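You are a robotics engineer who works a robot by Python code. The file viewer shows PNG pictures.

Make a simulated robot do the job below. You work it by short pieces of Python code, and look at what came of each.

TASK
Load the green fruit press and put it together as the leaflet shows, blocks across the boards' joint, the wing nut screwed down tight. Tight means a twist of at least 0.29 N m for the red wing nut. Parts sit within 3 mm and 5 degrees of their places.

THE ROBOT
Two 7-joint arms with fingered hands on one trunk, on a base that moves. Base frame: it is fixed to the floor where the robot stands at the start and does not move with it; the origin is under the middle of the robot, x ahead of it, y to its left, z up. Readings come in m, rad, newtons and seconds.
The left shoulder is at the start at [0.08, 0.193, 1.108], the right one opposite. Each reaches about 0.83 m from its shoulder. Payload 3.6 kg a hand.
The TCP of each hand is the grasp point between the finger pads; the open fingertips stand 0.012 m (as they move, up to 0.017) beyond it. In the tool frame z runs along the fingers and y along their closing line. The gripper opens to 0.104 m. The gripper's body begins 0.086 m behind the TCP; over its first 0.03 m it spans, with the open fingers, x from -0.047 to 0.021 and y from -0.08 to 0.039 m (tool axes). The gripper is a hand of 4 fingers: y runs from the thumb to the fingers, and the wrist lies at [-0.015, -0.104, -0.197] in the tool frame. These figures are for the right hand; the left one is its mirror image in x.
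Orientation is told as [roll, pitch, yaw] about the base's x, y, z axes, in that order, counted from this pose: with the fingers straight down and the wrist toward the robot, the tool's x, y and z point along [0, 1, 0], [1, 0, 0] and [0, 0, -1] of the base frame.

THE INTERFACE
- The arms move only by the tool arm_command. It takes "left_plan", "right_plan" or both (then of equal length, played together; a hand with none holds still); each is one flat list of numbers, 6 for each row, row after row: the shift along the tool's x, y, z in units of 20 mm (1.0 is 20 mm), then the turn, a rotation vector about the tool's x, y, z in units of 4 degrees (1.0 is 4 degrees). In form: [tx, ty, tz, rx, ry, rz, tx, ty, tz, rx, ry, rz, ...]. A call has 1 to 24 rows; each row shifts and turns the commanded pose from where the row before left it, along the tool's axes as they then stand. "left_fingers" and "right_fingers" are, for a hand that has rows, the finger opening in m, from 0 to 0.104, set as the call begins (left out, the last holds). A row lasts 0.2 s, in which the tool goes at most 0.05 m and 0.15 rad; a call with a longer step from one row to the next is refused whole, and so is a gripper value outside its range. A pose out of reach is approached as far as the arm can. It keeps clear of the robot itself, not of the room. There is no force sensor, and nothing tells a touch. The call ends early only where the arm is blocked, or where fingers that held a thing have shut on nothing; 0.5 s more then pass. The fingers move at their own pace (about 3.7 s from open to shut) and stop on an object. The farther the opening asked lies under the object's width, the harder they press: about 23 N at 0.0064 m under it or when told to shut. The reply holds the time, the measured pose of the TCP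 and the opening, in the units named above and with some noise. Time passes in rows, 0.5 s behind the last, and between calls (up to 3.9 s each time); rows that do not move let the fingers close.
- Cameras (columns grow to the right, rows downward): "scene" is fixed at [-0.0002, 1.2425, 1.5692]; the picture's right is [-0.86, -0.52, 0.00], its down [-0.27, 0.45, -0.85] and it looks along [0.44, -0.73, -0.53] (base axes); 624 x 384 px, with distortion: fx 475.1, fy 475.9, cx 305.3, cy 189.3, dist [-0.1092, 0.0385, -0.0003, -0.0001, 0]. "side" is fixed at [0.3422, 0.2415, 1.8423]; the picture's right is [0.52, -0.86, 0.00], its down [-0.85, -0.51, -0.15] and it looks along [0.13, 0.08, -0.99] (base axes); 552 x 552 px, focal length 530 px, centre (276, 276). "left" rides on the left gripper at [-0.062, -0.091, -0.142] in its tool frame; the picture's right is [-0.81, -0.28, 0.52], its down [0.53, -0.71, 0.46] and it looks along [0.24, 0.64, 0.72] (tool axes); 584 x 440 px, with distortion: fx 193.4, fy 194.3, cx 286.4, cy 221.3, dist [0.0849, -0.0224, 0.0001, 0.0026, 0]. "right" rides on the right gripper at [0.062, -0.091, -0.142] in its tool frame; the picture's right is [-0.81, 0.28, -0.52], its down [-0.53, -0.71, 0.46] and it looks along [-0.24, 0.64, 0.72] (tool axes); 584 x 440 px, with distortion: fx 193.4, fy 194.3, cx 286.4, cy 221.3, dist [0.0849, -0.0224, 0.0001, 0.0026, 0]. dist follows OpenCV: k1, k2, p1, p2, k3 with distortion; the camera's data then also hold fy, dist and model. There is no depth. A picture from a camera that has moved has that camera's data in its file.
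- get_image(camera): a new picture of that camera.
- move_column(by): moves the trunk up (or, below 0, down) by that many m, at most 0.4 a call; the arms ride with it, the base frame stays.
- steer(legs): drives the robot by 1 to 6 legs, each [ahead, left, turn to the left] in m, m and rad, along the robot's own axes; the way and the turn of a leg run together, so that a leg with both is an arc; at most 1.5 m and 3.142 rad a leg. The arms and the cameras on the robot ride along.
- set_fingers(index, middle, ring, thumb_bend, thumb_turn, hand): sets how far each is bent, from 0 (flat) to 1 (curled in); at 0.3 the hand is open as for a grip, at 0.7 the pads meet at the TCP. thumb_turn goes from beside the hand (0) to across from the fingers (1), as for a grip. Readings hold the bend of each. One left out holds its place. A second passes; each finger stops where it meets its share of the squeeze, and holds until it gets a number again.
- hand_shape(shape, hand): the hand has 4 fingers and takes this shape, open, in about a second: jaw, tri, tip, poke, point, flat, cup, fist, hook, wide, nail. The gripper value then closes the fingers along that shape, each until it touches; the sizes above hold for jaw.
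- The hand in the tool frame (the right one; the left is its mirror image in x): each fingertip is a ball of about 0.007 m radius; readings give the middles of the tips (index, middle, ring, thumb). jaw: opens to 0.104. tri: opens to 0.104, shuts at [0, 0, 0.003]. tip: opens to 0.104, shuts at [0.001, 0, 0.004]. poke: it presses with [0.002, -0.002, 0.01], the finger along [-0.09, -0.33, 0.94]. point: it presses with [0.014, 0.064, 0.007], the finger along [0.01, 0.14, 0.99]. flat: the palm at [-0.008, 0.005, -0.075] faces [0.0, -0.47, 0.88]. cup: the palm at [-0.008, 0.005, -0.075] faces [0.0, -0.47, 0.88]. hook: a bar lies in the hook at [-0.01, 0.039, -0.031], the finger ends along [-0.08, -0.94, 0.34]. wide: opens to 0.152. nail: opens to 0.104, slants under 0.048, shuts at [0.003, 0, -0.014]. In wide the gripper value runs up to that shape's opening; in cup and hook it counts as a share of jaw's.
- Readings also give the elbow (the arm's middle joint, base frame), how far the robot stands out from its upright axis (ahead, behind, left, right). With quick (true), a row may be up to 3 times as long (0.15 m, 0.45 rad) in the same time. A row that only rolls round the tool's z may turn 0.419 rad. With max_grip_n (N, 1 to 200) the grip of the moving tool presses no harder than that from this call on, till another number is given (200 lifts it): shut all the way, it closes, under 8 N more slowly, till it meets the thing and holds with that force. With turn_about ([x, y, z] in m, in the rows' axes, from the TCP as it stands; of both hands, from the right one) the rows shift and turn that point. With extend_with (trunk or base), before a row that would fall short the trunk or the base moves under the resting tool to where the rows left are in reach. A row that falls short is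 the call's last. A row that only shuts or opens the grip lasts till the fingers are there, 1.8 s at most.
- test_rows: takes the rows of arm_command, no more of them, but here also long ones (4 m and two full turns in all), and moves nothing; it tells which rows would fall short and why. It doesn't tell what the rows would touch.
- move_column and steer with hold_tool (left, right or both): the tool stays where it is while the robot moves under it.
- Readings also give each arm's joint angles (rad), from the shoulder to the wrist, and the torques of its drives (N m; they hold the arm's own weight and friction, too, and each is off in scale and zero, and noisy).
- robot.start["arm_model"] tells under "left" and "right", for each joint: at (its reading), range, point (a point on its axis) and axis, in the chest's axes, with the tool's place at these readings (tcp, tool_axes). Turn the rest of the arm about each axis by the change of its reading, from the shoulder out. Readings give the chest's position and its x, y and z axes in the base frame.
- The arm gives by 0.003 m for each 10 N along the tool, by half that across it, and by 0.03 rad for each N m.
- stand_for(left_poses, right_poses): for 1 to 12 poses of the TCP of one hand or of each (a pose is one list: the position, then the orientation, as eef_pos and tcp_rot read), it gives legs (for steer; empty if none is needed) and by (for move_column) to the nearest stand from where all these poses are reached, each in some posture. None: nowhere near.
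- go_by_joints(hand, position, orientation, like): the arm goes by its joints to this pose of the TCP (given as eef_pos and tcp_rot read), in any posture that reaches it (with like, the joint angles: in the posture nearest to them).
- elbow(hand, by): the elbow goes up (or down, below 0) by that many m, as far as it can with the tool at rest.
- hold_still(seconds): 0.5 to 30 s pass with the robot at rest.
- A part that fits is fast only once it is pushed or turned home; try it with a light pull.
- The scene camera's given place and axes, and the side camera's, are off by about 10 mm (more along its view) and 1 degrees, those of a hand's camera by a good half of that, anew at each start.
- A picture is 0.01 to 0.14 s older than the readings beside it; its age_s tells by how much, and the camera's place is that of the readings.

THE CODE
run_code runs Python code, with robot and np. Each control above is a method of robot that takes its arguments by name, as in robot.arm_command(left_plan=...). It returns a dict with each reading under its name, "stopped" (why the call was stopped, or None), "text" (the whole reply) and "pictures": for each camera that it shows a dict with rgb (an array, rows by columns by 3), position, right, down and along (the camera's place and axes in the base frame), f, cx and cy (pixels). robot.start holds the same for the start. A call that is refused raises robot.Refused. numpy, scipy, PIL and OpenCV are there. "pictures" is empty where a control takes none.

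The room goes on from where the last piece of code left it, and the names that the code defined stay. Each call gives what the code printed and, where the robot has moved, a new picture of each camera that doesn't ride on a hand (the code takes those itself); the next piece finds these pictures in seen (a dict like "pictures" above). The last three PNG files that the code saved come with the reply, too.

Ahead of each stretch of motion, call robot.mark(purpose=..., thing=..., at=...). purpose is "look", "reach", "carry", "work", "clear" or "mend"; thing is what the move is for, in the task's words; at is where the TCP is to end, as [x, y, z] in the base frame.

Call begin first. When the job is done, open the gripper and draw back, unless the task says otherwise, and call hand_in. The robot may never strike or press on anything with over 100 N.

Request:
begin()

```text
The code runs in /workdir/runs/start0.
t: 0.0
left_eef_pos: [0.3516, 0.3679, 1.0274]
left_tcp_rot: [0.0, 0.001, 0.0]
left_width: 0.1039
left_shape: jaw
left_bend: [0.3, 0.3, 0.3, 0.3, 0.97]
left_fingertips: [[-0.0057, 0.0576, 0.003], [0.0111, 0.0588, 0.0037], [0.0278, 0.0601, -0.0003], [0.0001, -0.0589, 0.0018]]
left_joint angles: [0.356, 1.206, 0.977, 2.374, 1.468, -1.803, 0.499]
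left_joint torques: [3.47, 10.96, 4.51, -1.0, -0.24, 0.25, 0.23]
left_elbow: [0.0763, 0.4933, 1.0175]
right_eef_pos: [0.3547, 0.01, 1.0802]
right_tcp_rot: [0.0, 0.002, -0.002]
right_width: 0.1037
right_shape: jaw
right_bend: [0.3, 0.3, 0.3, 0.3, 0.97]
right_fingertips: [[0.0058, 0.0577, 0.0033], [-0.011, 0.059, 0.004], [-0.0285, 0.0586, 0.0001], [0.001, -0.0596, 0.0025]]
right_joint angles: [2.447, 0.311, -1.152, 2.279, -1.62, 2.011, -1.251]
right_joint torques: [12.45, 0.56, 4.96, -2.36, -0.65, 0.18, 0.0]
right_elbow: [0.3656, -0.265, 1.2119]
trunk travel left (down, up): [-0.34, 0.196]
robot x, y, heading: [-0.0013, -0.0001, -0.002]
stands out: [0.443, 0.276, 0.563, 0.335]
chest position: [0.0628, 0.0002, 1.1198]
chest axes: [[0.8464, 0.0, -0.5325], [0.0, 1.0, 0.0], [0.5325, 0.0, 0.8464]]
at 0 s; pictures: scene, side
```

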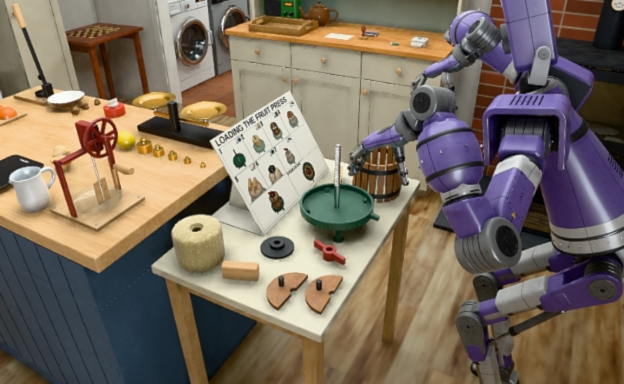

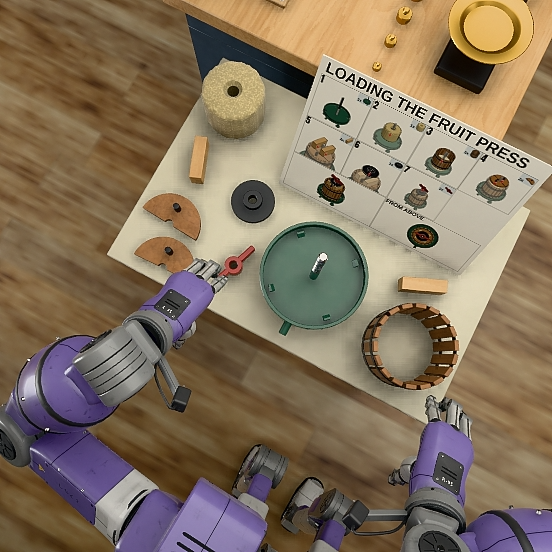

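```python
import numpy as np, cv2
from PIL import Image
print(robot.start.keys())
print(robot.start['arm_model'])
P={}
for c in ['scene','side','left','right']:
    r=robot.get_image(camera=c)
    P[c]=r['pictures'][c]
    print(c,{k:v for k,v in P[c].items() if k!='rgb'})
def save(im,name,s=1,box=None):
    if box: im=im[box[1]:box[3],box[0]:box[2]]
    im=cv2.resize(im,None,fx=s,fy=s,interpolation=cv2.INTER_CUBIC)
    Image.fromarray(im).save(name)
save(P['side']['rgb'],'a.png',4,(270,45,552,285))
save(P['left']['rgb'],'b.png',2)
save(P['right']['rgb'],'c.png',2)
```

```text
dict_keys(['stopped', 'text', 't', 'left_eef_pos', 'left_tcp_rot', 'left_width', 'left_shape', 'left_bend', 'left_fingertips', 'left_joint angles', 'left_joint torques', 'left_elbow', 'right_eef_pos', 'right_tcp_rot', 'right_width', 'right_shape', 'right_bend', 'right_fingertips', 'right_joint angles', 'right_joint torques', 'right_elbow', 'trunk travel left (down, up)', 'robot x, y, heading', 'stands out', 'chest position', 'chest axes', 'pictures', 'arm_model'])
{'left': {'at': [0.35535, 1.2055, 0.97669, 2.37295, 1.46817, -1.80345, 0.49916], 'range': [[-1.15192, 2.96706], [-0.40143, 2.56563], [-2.56563, 2.56563], [0.03491, 2.51327], [-2.86234, 2.86234], [-2.00713, 2.00713], [-3.00197, 3.00197]], 'point': [[0.02, 0.1246, 0.0], [0.02, 0.1926, 0.0], [0.0316, 0.28, -0.0313], [0.0662, 0.4927, -0.0777], [0.0822, 0.4749, 0.016], [0.0995, 0.3837, 0.1884], [0.1509, 0.3837, 0.1689]], 'axis': [[0.0, -1.0, 0.0], [0.9375, 0.0, 0.3479], [-0.1243, -0.934, 0.3349], [0.9588, -0.1999, -0.2018], [-0.0883, 0.4657, -0.8805], [-0.1705, -0.878, -0.4473], [-0.9346, 0.0003, 0.3556]], 'slides': [False, False, False, False, False, False, False], 'tcp': [0.2929, 0.3686, 0.0771], 'tool_axes': [[0.0003, 1.0, -0.0001], [0.8465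, -0.0002, 0.5324], [0.5324, -0.0002, -0.8465]]}, 'right': {'at': [2.44678, 0.31049, -1.15262, 2.2787, -1.61984, 2.00992, -1.25053], 'range': [[-1.15192, 2.96706], [-0.40143, 2.56563], [-2.56563, 2.56563], [0.03491, 2.51327], [-2.86234, 2.86234], [-2.00713, 2.00713], [-3.00197, 3.00197]], 'point': [[0.02, -0.1246, 0.0], [0.02, -0.1926, 0.0], [0.0771, -0.2212, 0.0685], [0.2063, -0.2626, 0.242], [0.1714, -0.1736, 0.2566], [0.074, -0.0052, 0.2341], [0.1254, -0.0053, 0.2145]], 'axis': [[0.0, -1.0, 0.0], [0.7682, 0.0, -0.6403], [0.6096, -0.3056, 0.7314], [-0.7814, -0.3867, 0.4897], [-0.4976, 0.8597, -0.1151], [-0.3378, -0.3143, -0.8872], [0.9347, -0.0012, -0.3555]], 'slides': [False, False, False, False, False, False, False], 'tcp': [0.2674, 0.0095, 0.1228], 'tool_axes': [[0.0013, 1.0, 0.0], [0.8464, -0.0011, 0.5325], [0.5325, -0.0006, -0.8464]]}}
scene {'position': array([-2.0000e-04,  1.2425e+00,  1.5692e+00]), 'right': array([-0.856, -0.517,  0.   ]), 'down': array([-0.2739,  0.4535, -0.8481]), 'along': array([ 0.4385, -0.726 , -0.5298]), 'f': 475.1, 'cx': 305.3, 'cy': 189.3, 'fy': 475.9, 'dist': array([-1.092e-01,  3.850e-02, -3.000e-04, -1.000e-04,  0.000e+00]), 'model': 'radial', 'age_s': 0.07}
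side {'position': array([0.3422, 0.2415, 1.8423]), 'right': array([ 0.5155, -0.8569,  0.    ]), 'down': array([-0.8465, -0.5093, -0.155 ]), 'along': array([ 0.1328,  0.0799, -0.9879]), 'f': 529.8, 'cx': 276.0, 'cy': 276.0, 'age_s': 0.093}
left {'position': array([0.2618, 0.3068, 1.1705]), 'right': array([-0.2749, -0.8104, -0.5173]), 'down': array([-0.7133,  0.5327, -0.4555]), 'along': array([ 0.6447,  0.2439, -0.7245]), 'f': 193.4, 'cx': 286.4, 'cy': 221.3, 'fy': 194.3, 'dist': array([ 0.0849, -0.0224,  0.0001,  0.0026,  0.    ]), 'model': 'radial', 'age_s': 0.027}
right {'position': array([0.2665, 0.0719, 1.2247]), 'right': array([ 0.273 , -0.8108,  0.5179]), 'down': array([-0.7143, -0.5314, -0.4554]), 'along': array([ 0.6443, -0.2456, -0.7243]), 'f': 193.4, 'cx': 286.4, 'cy': 221.3, 'fy': 194.3, 'dist': array([ 0.0849, -0.0224,  0.0001,  0.0026,  0.    ]), 'model': 'radial', 'age_s': 0.044}
at 0 s; pictures: a.png, b.png, c.png
```

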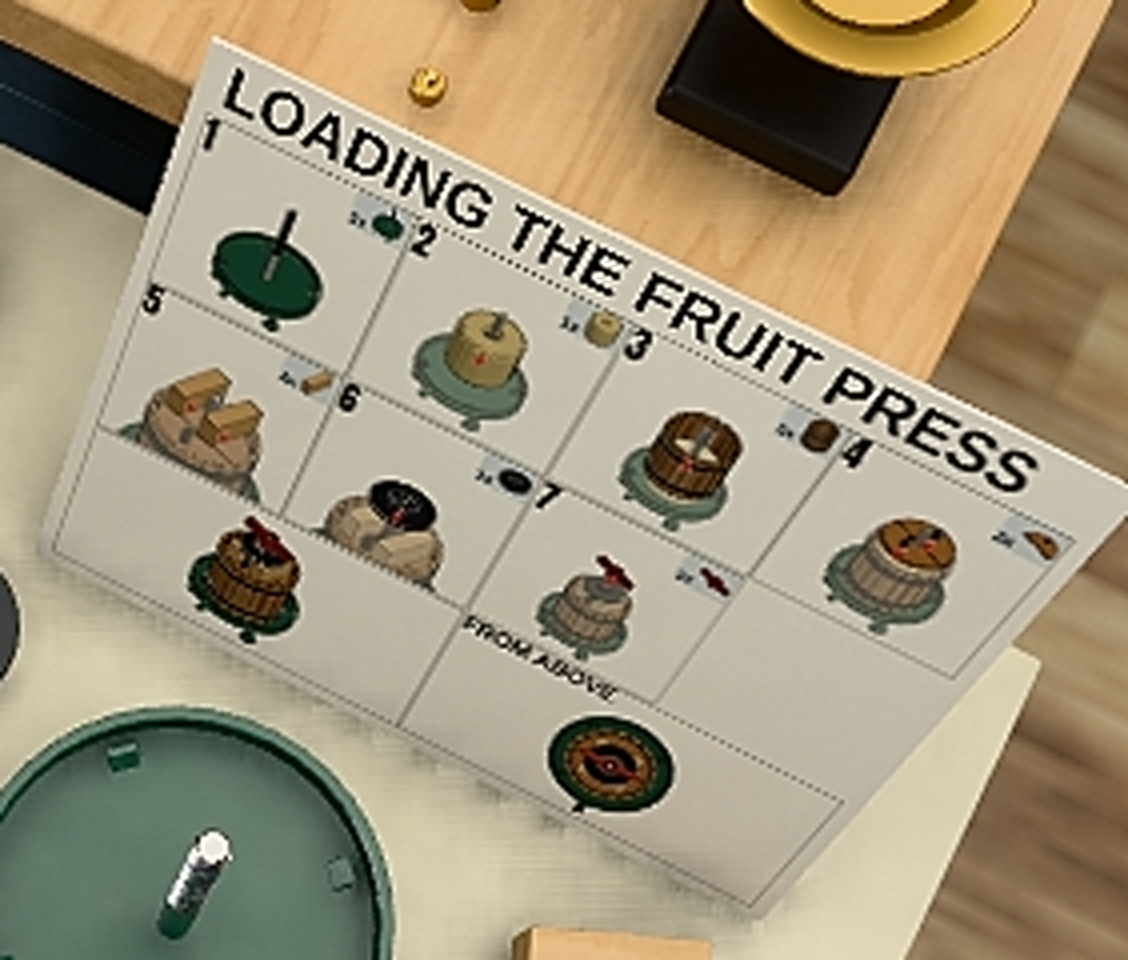

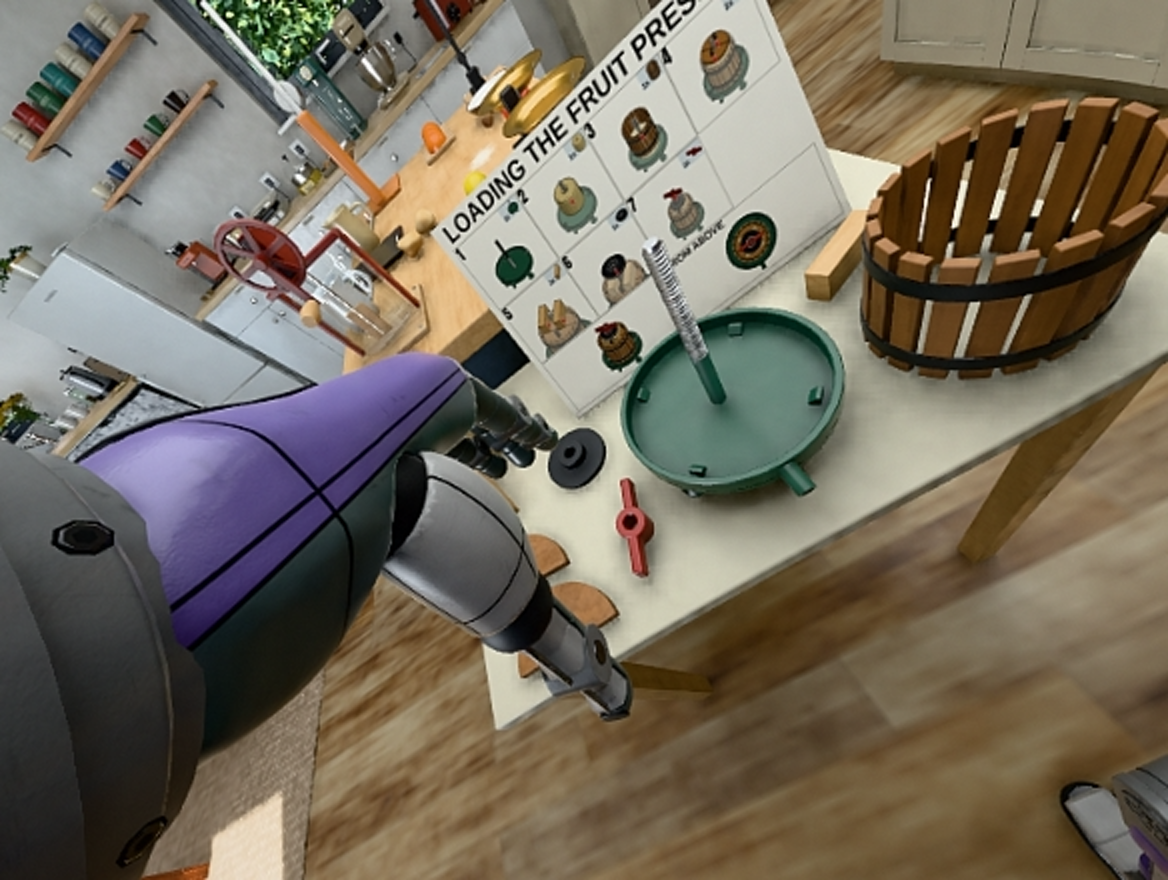

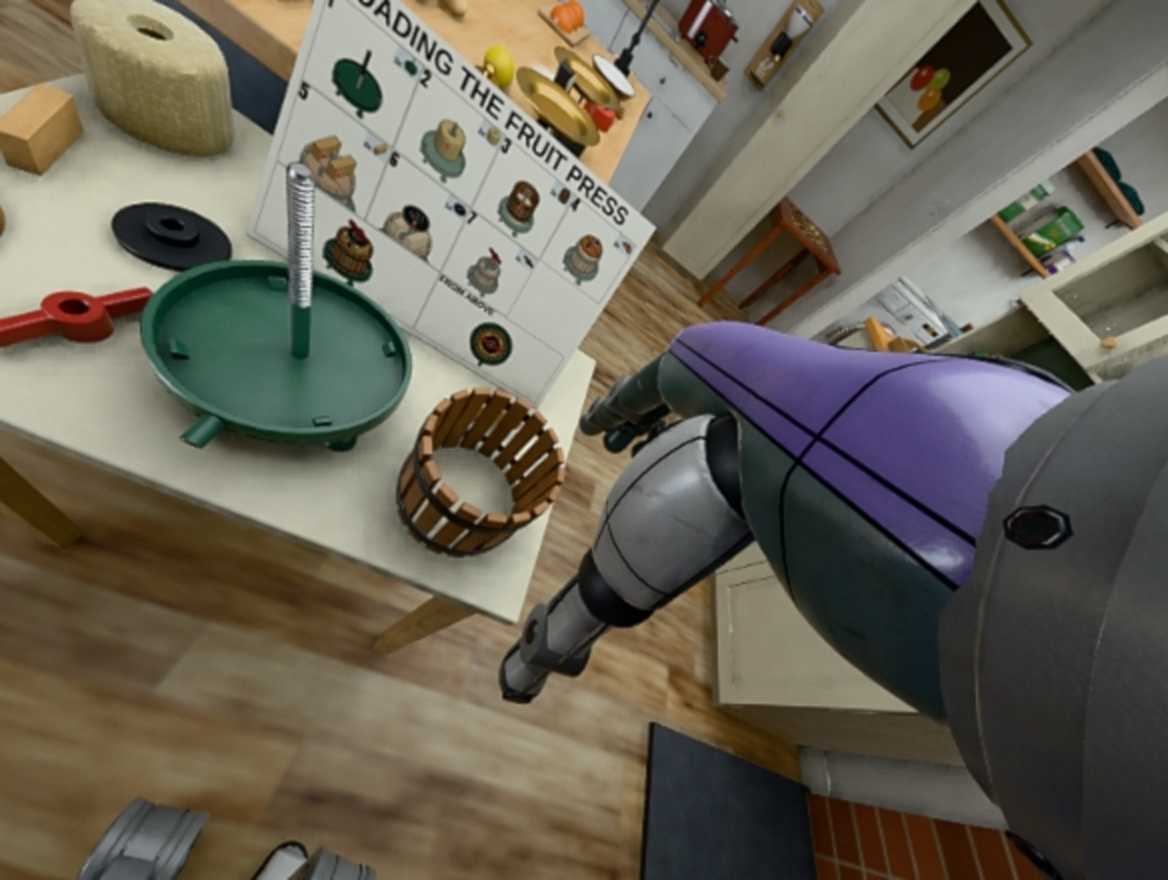

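```python
def grab(c,n=6):
    ims=[];
    for i in range(n):
        p=robot.get_image(camera=c)['pictures'][c]; ims.append(p['rgb'].astype(np.float32))
    p=dict(p); p['rgb']=np.clip(np.mean(ims,0)+.5,0,255).astype(np.uint8); p['f32']=np.mean(ims,0)
    return p
P0={c:grab(c,8) for c in ['scene','side','left','right']}
r=robot.get_image(camera='side'); print(r['text'])
im=P0['side']['rgb']
src=np.float32([[270+215/4,45+40/4],[270+1140/4,45+490/4],[270+762/4,45+920/4],[270+40/4,45+552/4]])
dst=np.float32([[0,0],[1600,0],[1600,1200],[0,1200]])
H=cv2.getPerspectiveTransform(src,dst)
Image.fromarray(cv2.warpPerspective(im,H,(1600,1200),flags=cv2.INTER_LANCZOS4)).save('a.png')
save(im,'b.png',5,(100,50,310,300))
save(im,'c.png',5,(250,205,480,410))
```

```text
taken
at 0 s; pictures: a.png, b.png, c.png
```

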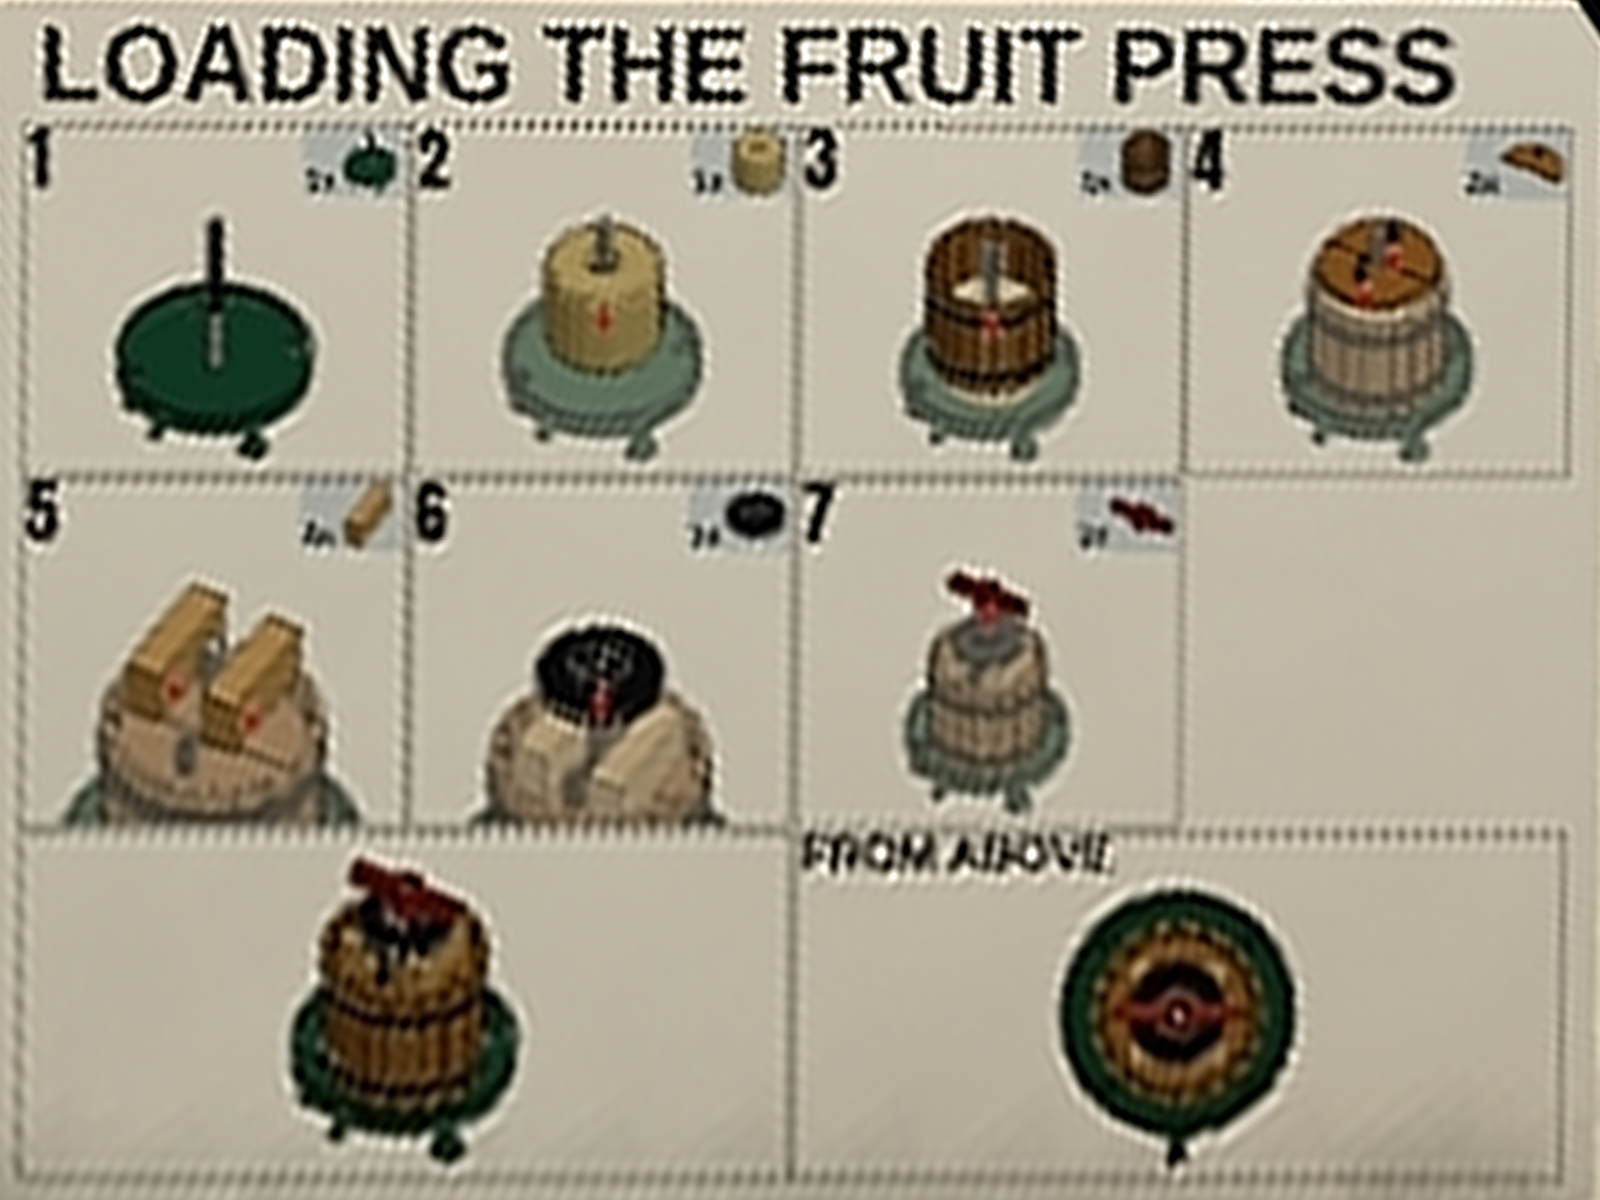

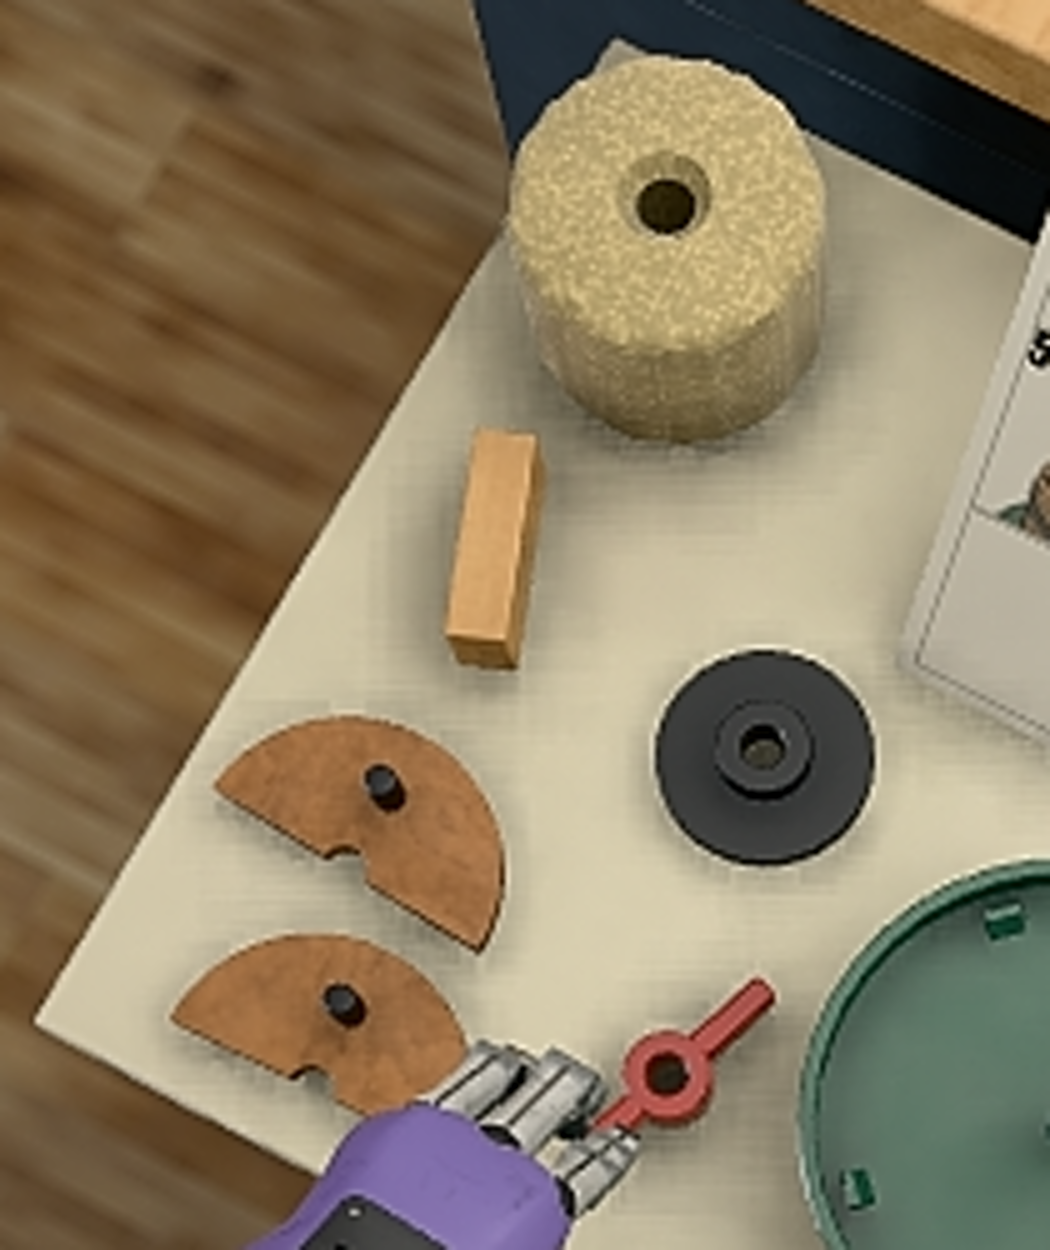

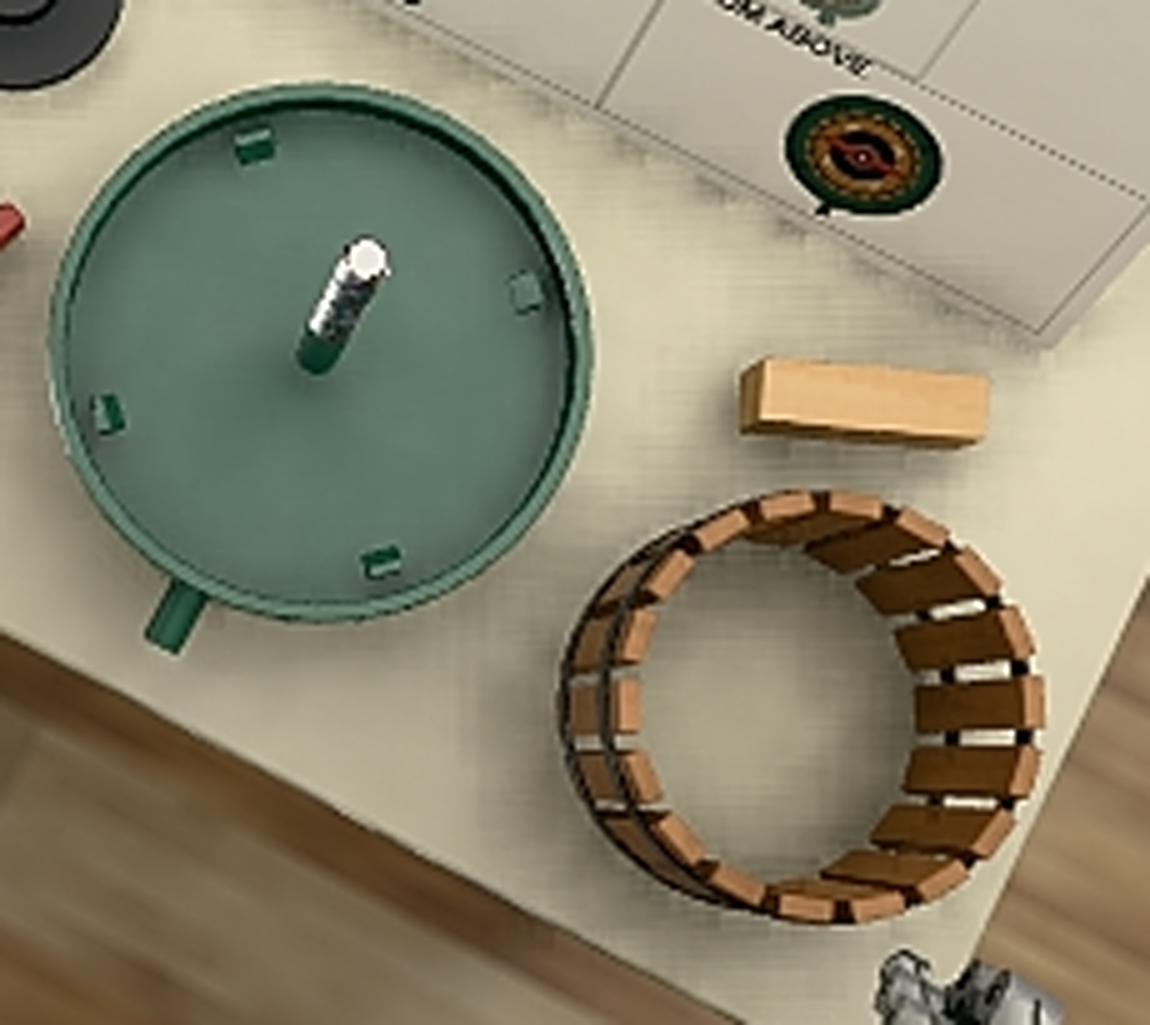

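```python
def view(p,name,box,s,marks=None,grid=10):
    im=p['rgb'] if isinstance(p,dict) else p
    x0,y0,x1,y1=box
    M=np.float32([[s,0,-(x0)*s],[0,s,-(y0)*s]])
    out=cv2.warpAffine(im,M,(int((x1-x0)*s),int((y1-y0)*s)),flags=cv2.INTER_CUBIC)
    out=np.ascontiguousarray(out)
    if marks is not None:
        for m in marks:
            if np.all(np.isfinite(m[:2])) and abs(m[0])<1e4 and abs(m[1])<1e4:
                cv2.circle(out,(int(round((m[0]-x0)*s)),int(round((m[1]-y0)*s))),1 if len(marks)>60 else 3,(255,0,255),-1)
    Image.fromarray(out).save(name)
    return out
# pixel (u,v) = (x0+X/s, y0+Y/s)
view(P0['scene'],'a.png',(140,130,430,350),5)
view(P0['left'],'b.png',(230,100,450,380),5)
view(P0['right'],'c.png',(0,0,310,320),4)
```

```text
at 0 s; pictures: a.png, b.png, c.png
```

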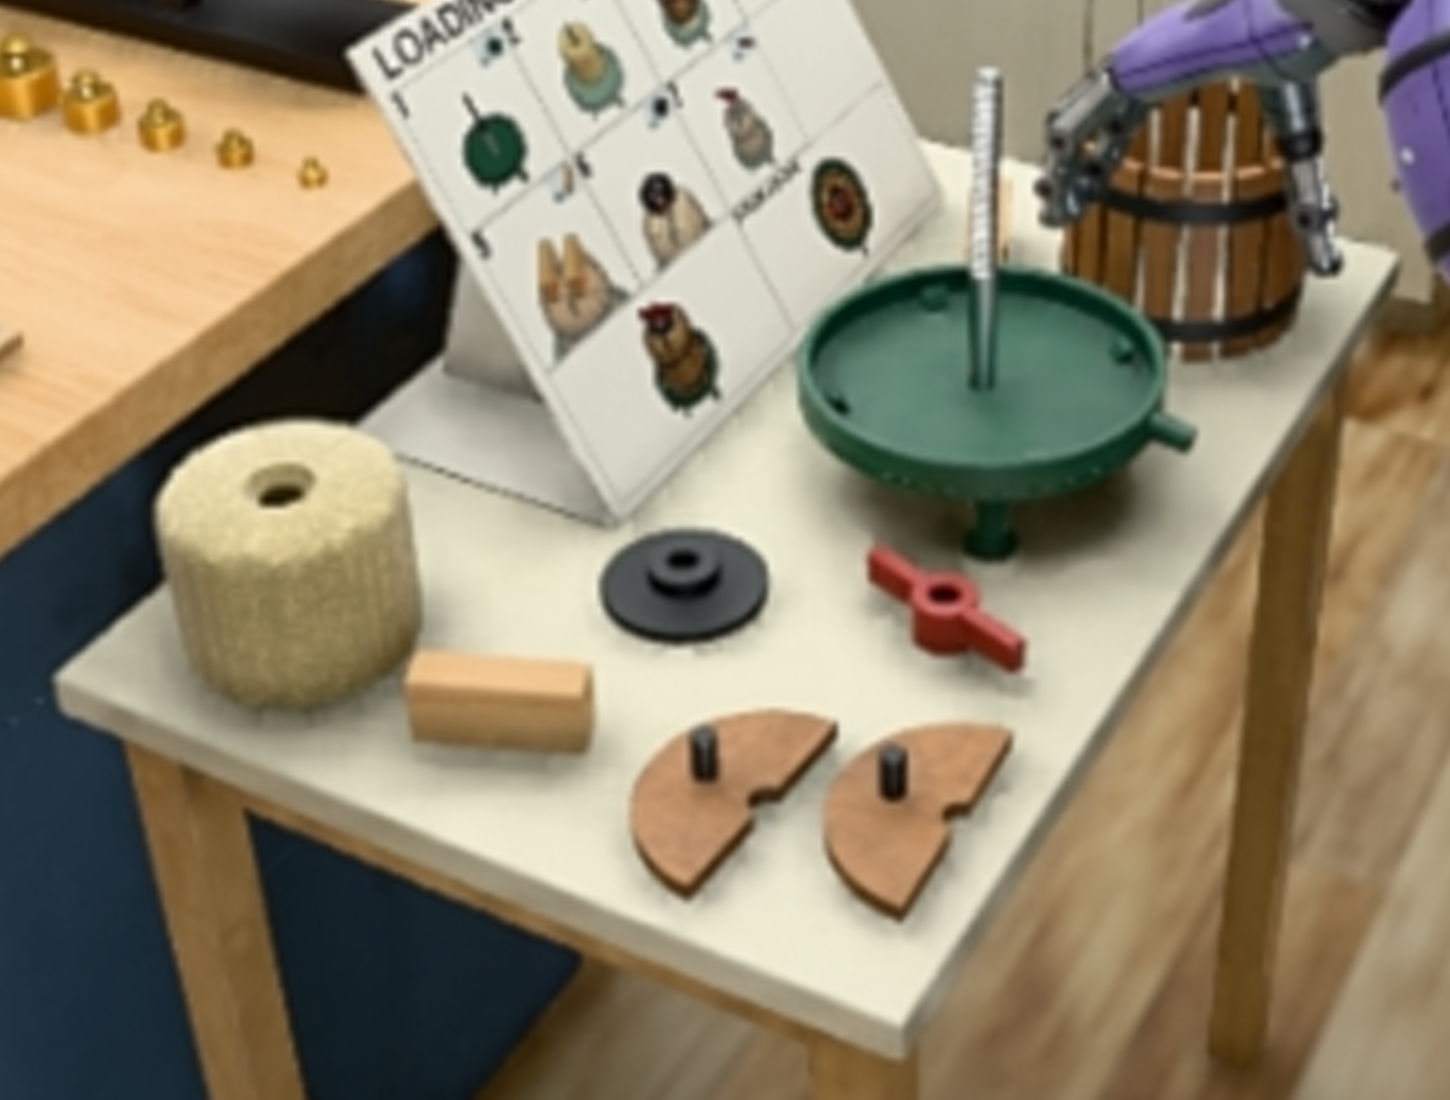

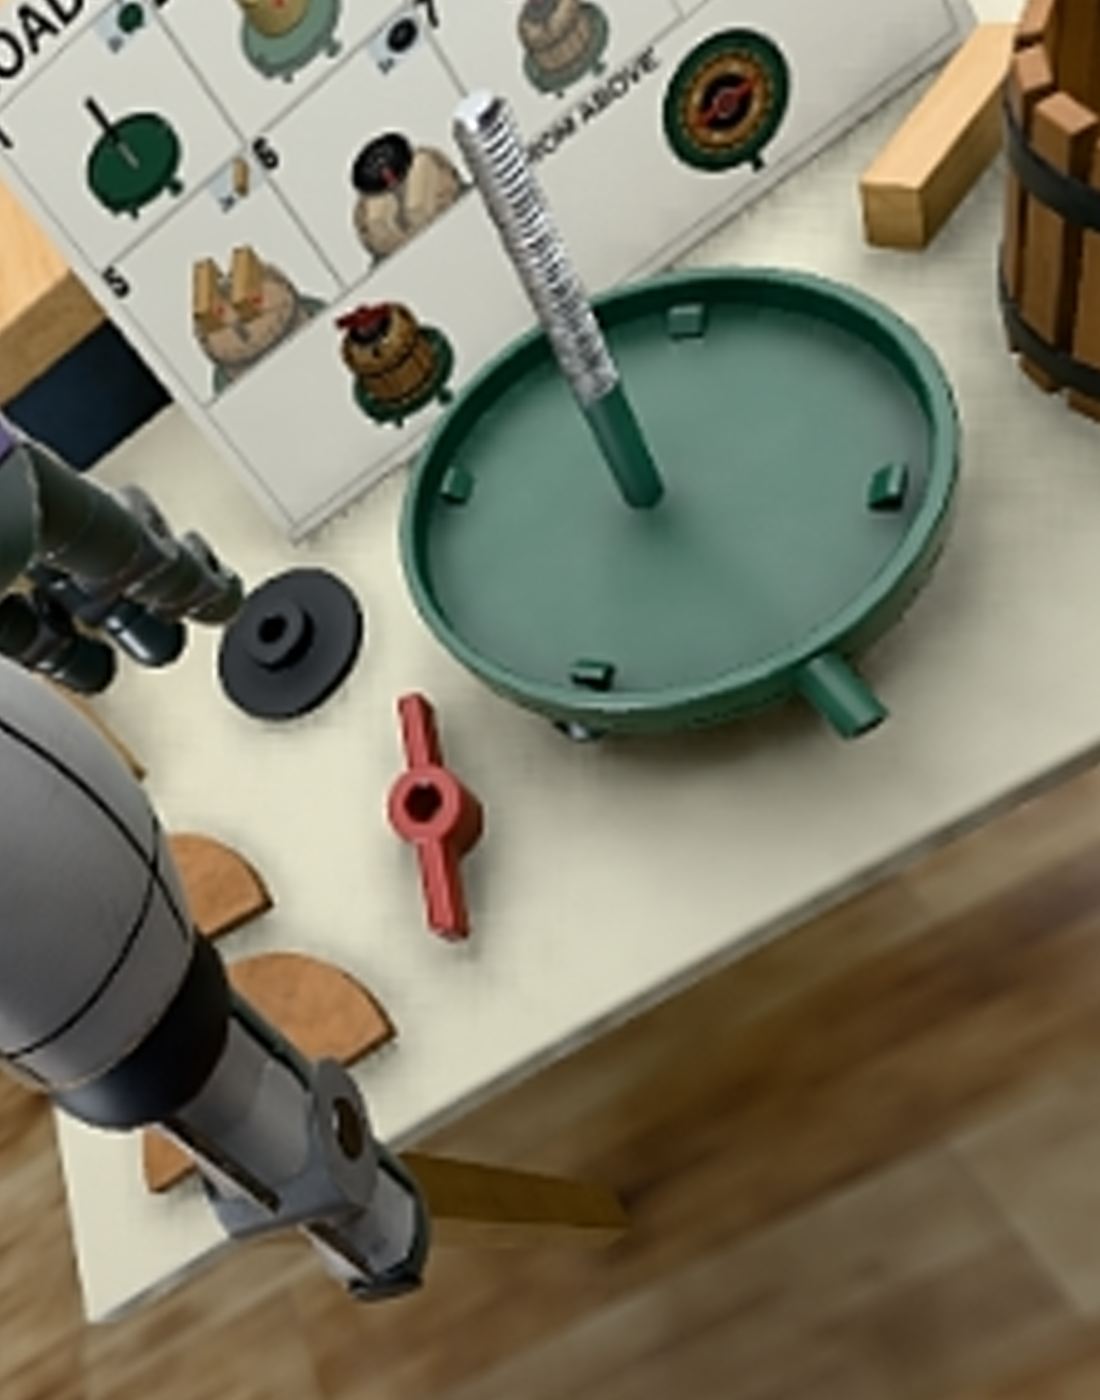

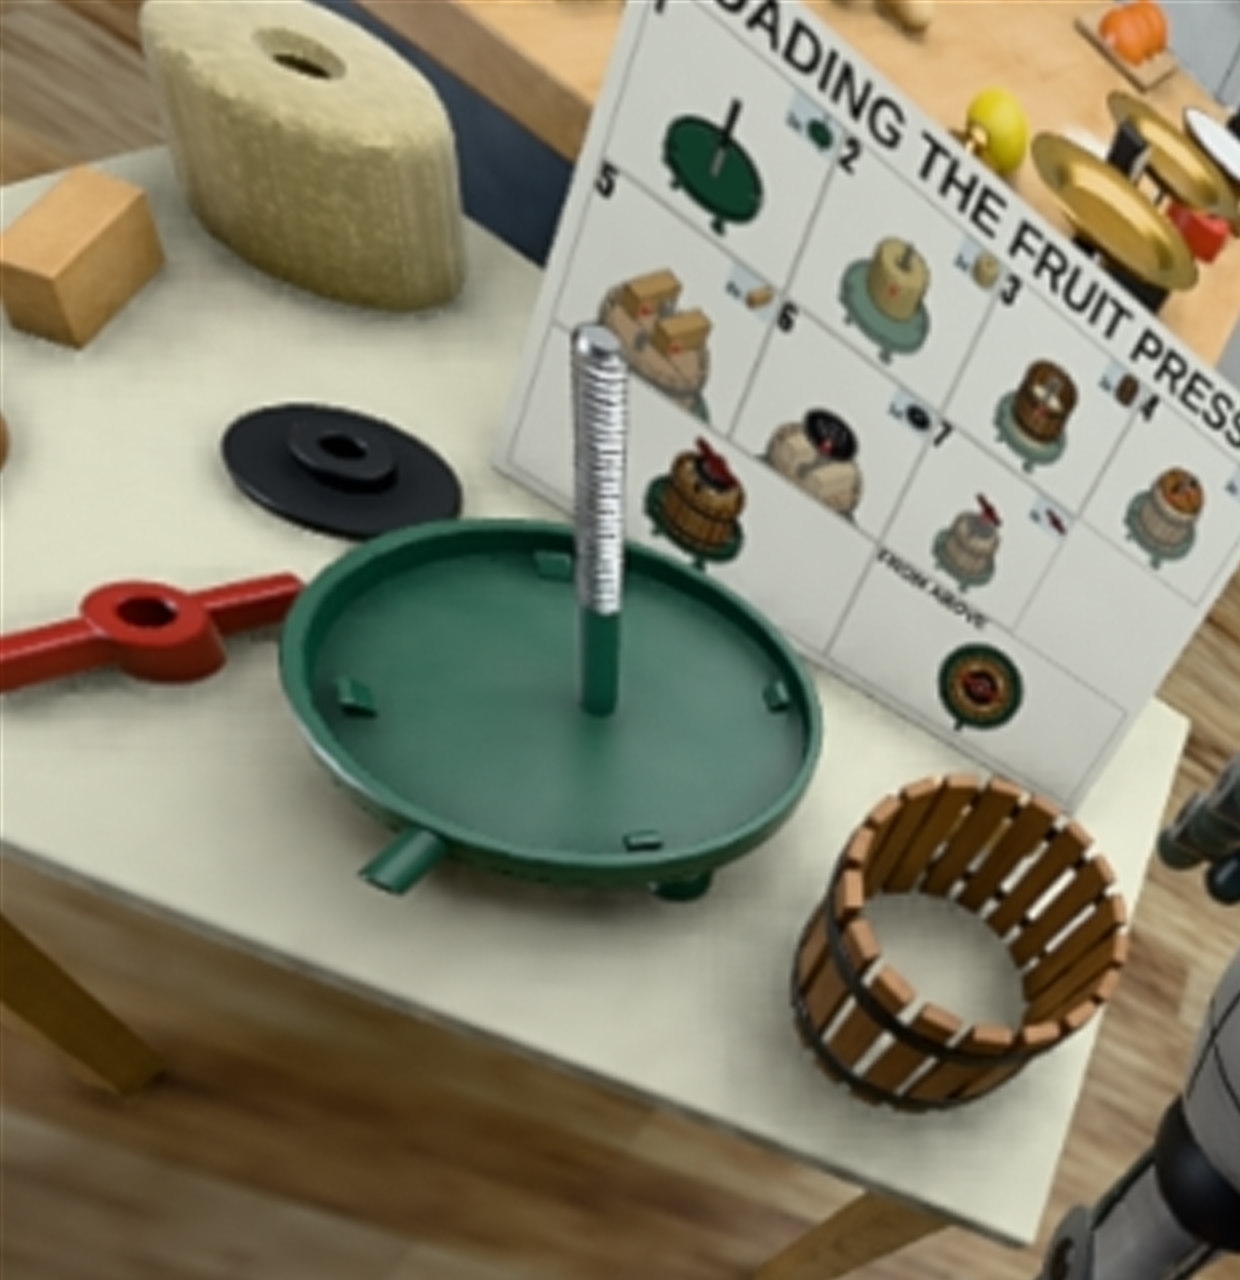

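```python
view(P0['side'],'a.png',(100,40,380,340),5)
view(P0['side'],'b.png',(270,130,552,430),5)
view(P0['left'],'c.png',(210,0,584,220),4)
```

```text
at 0 s; pictures: a.png, b.png, c.png
```

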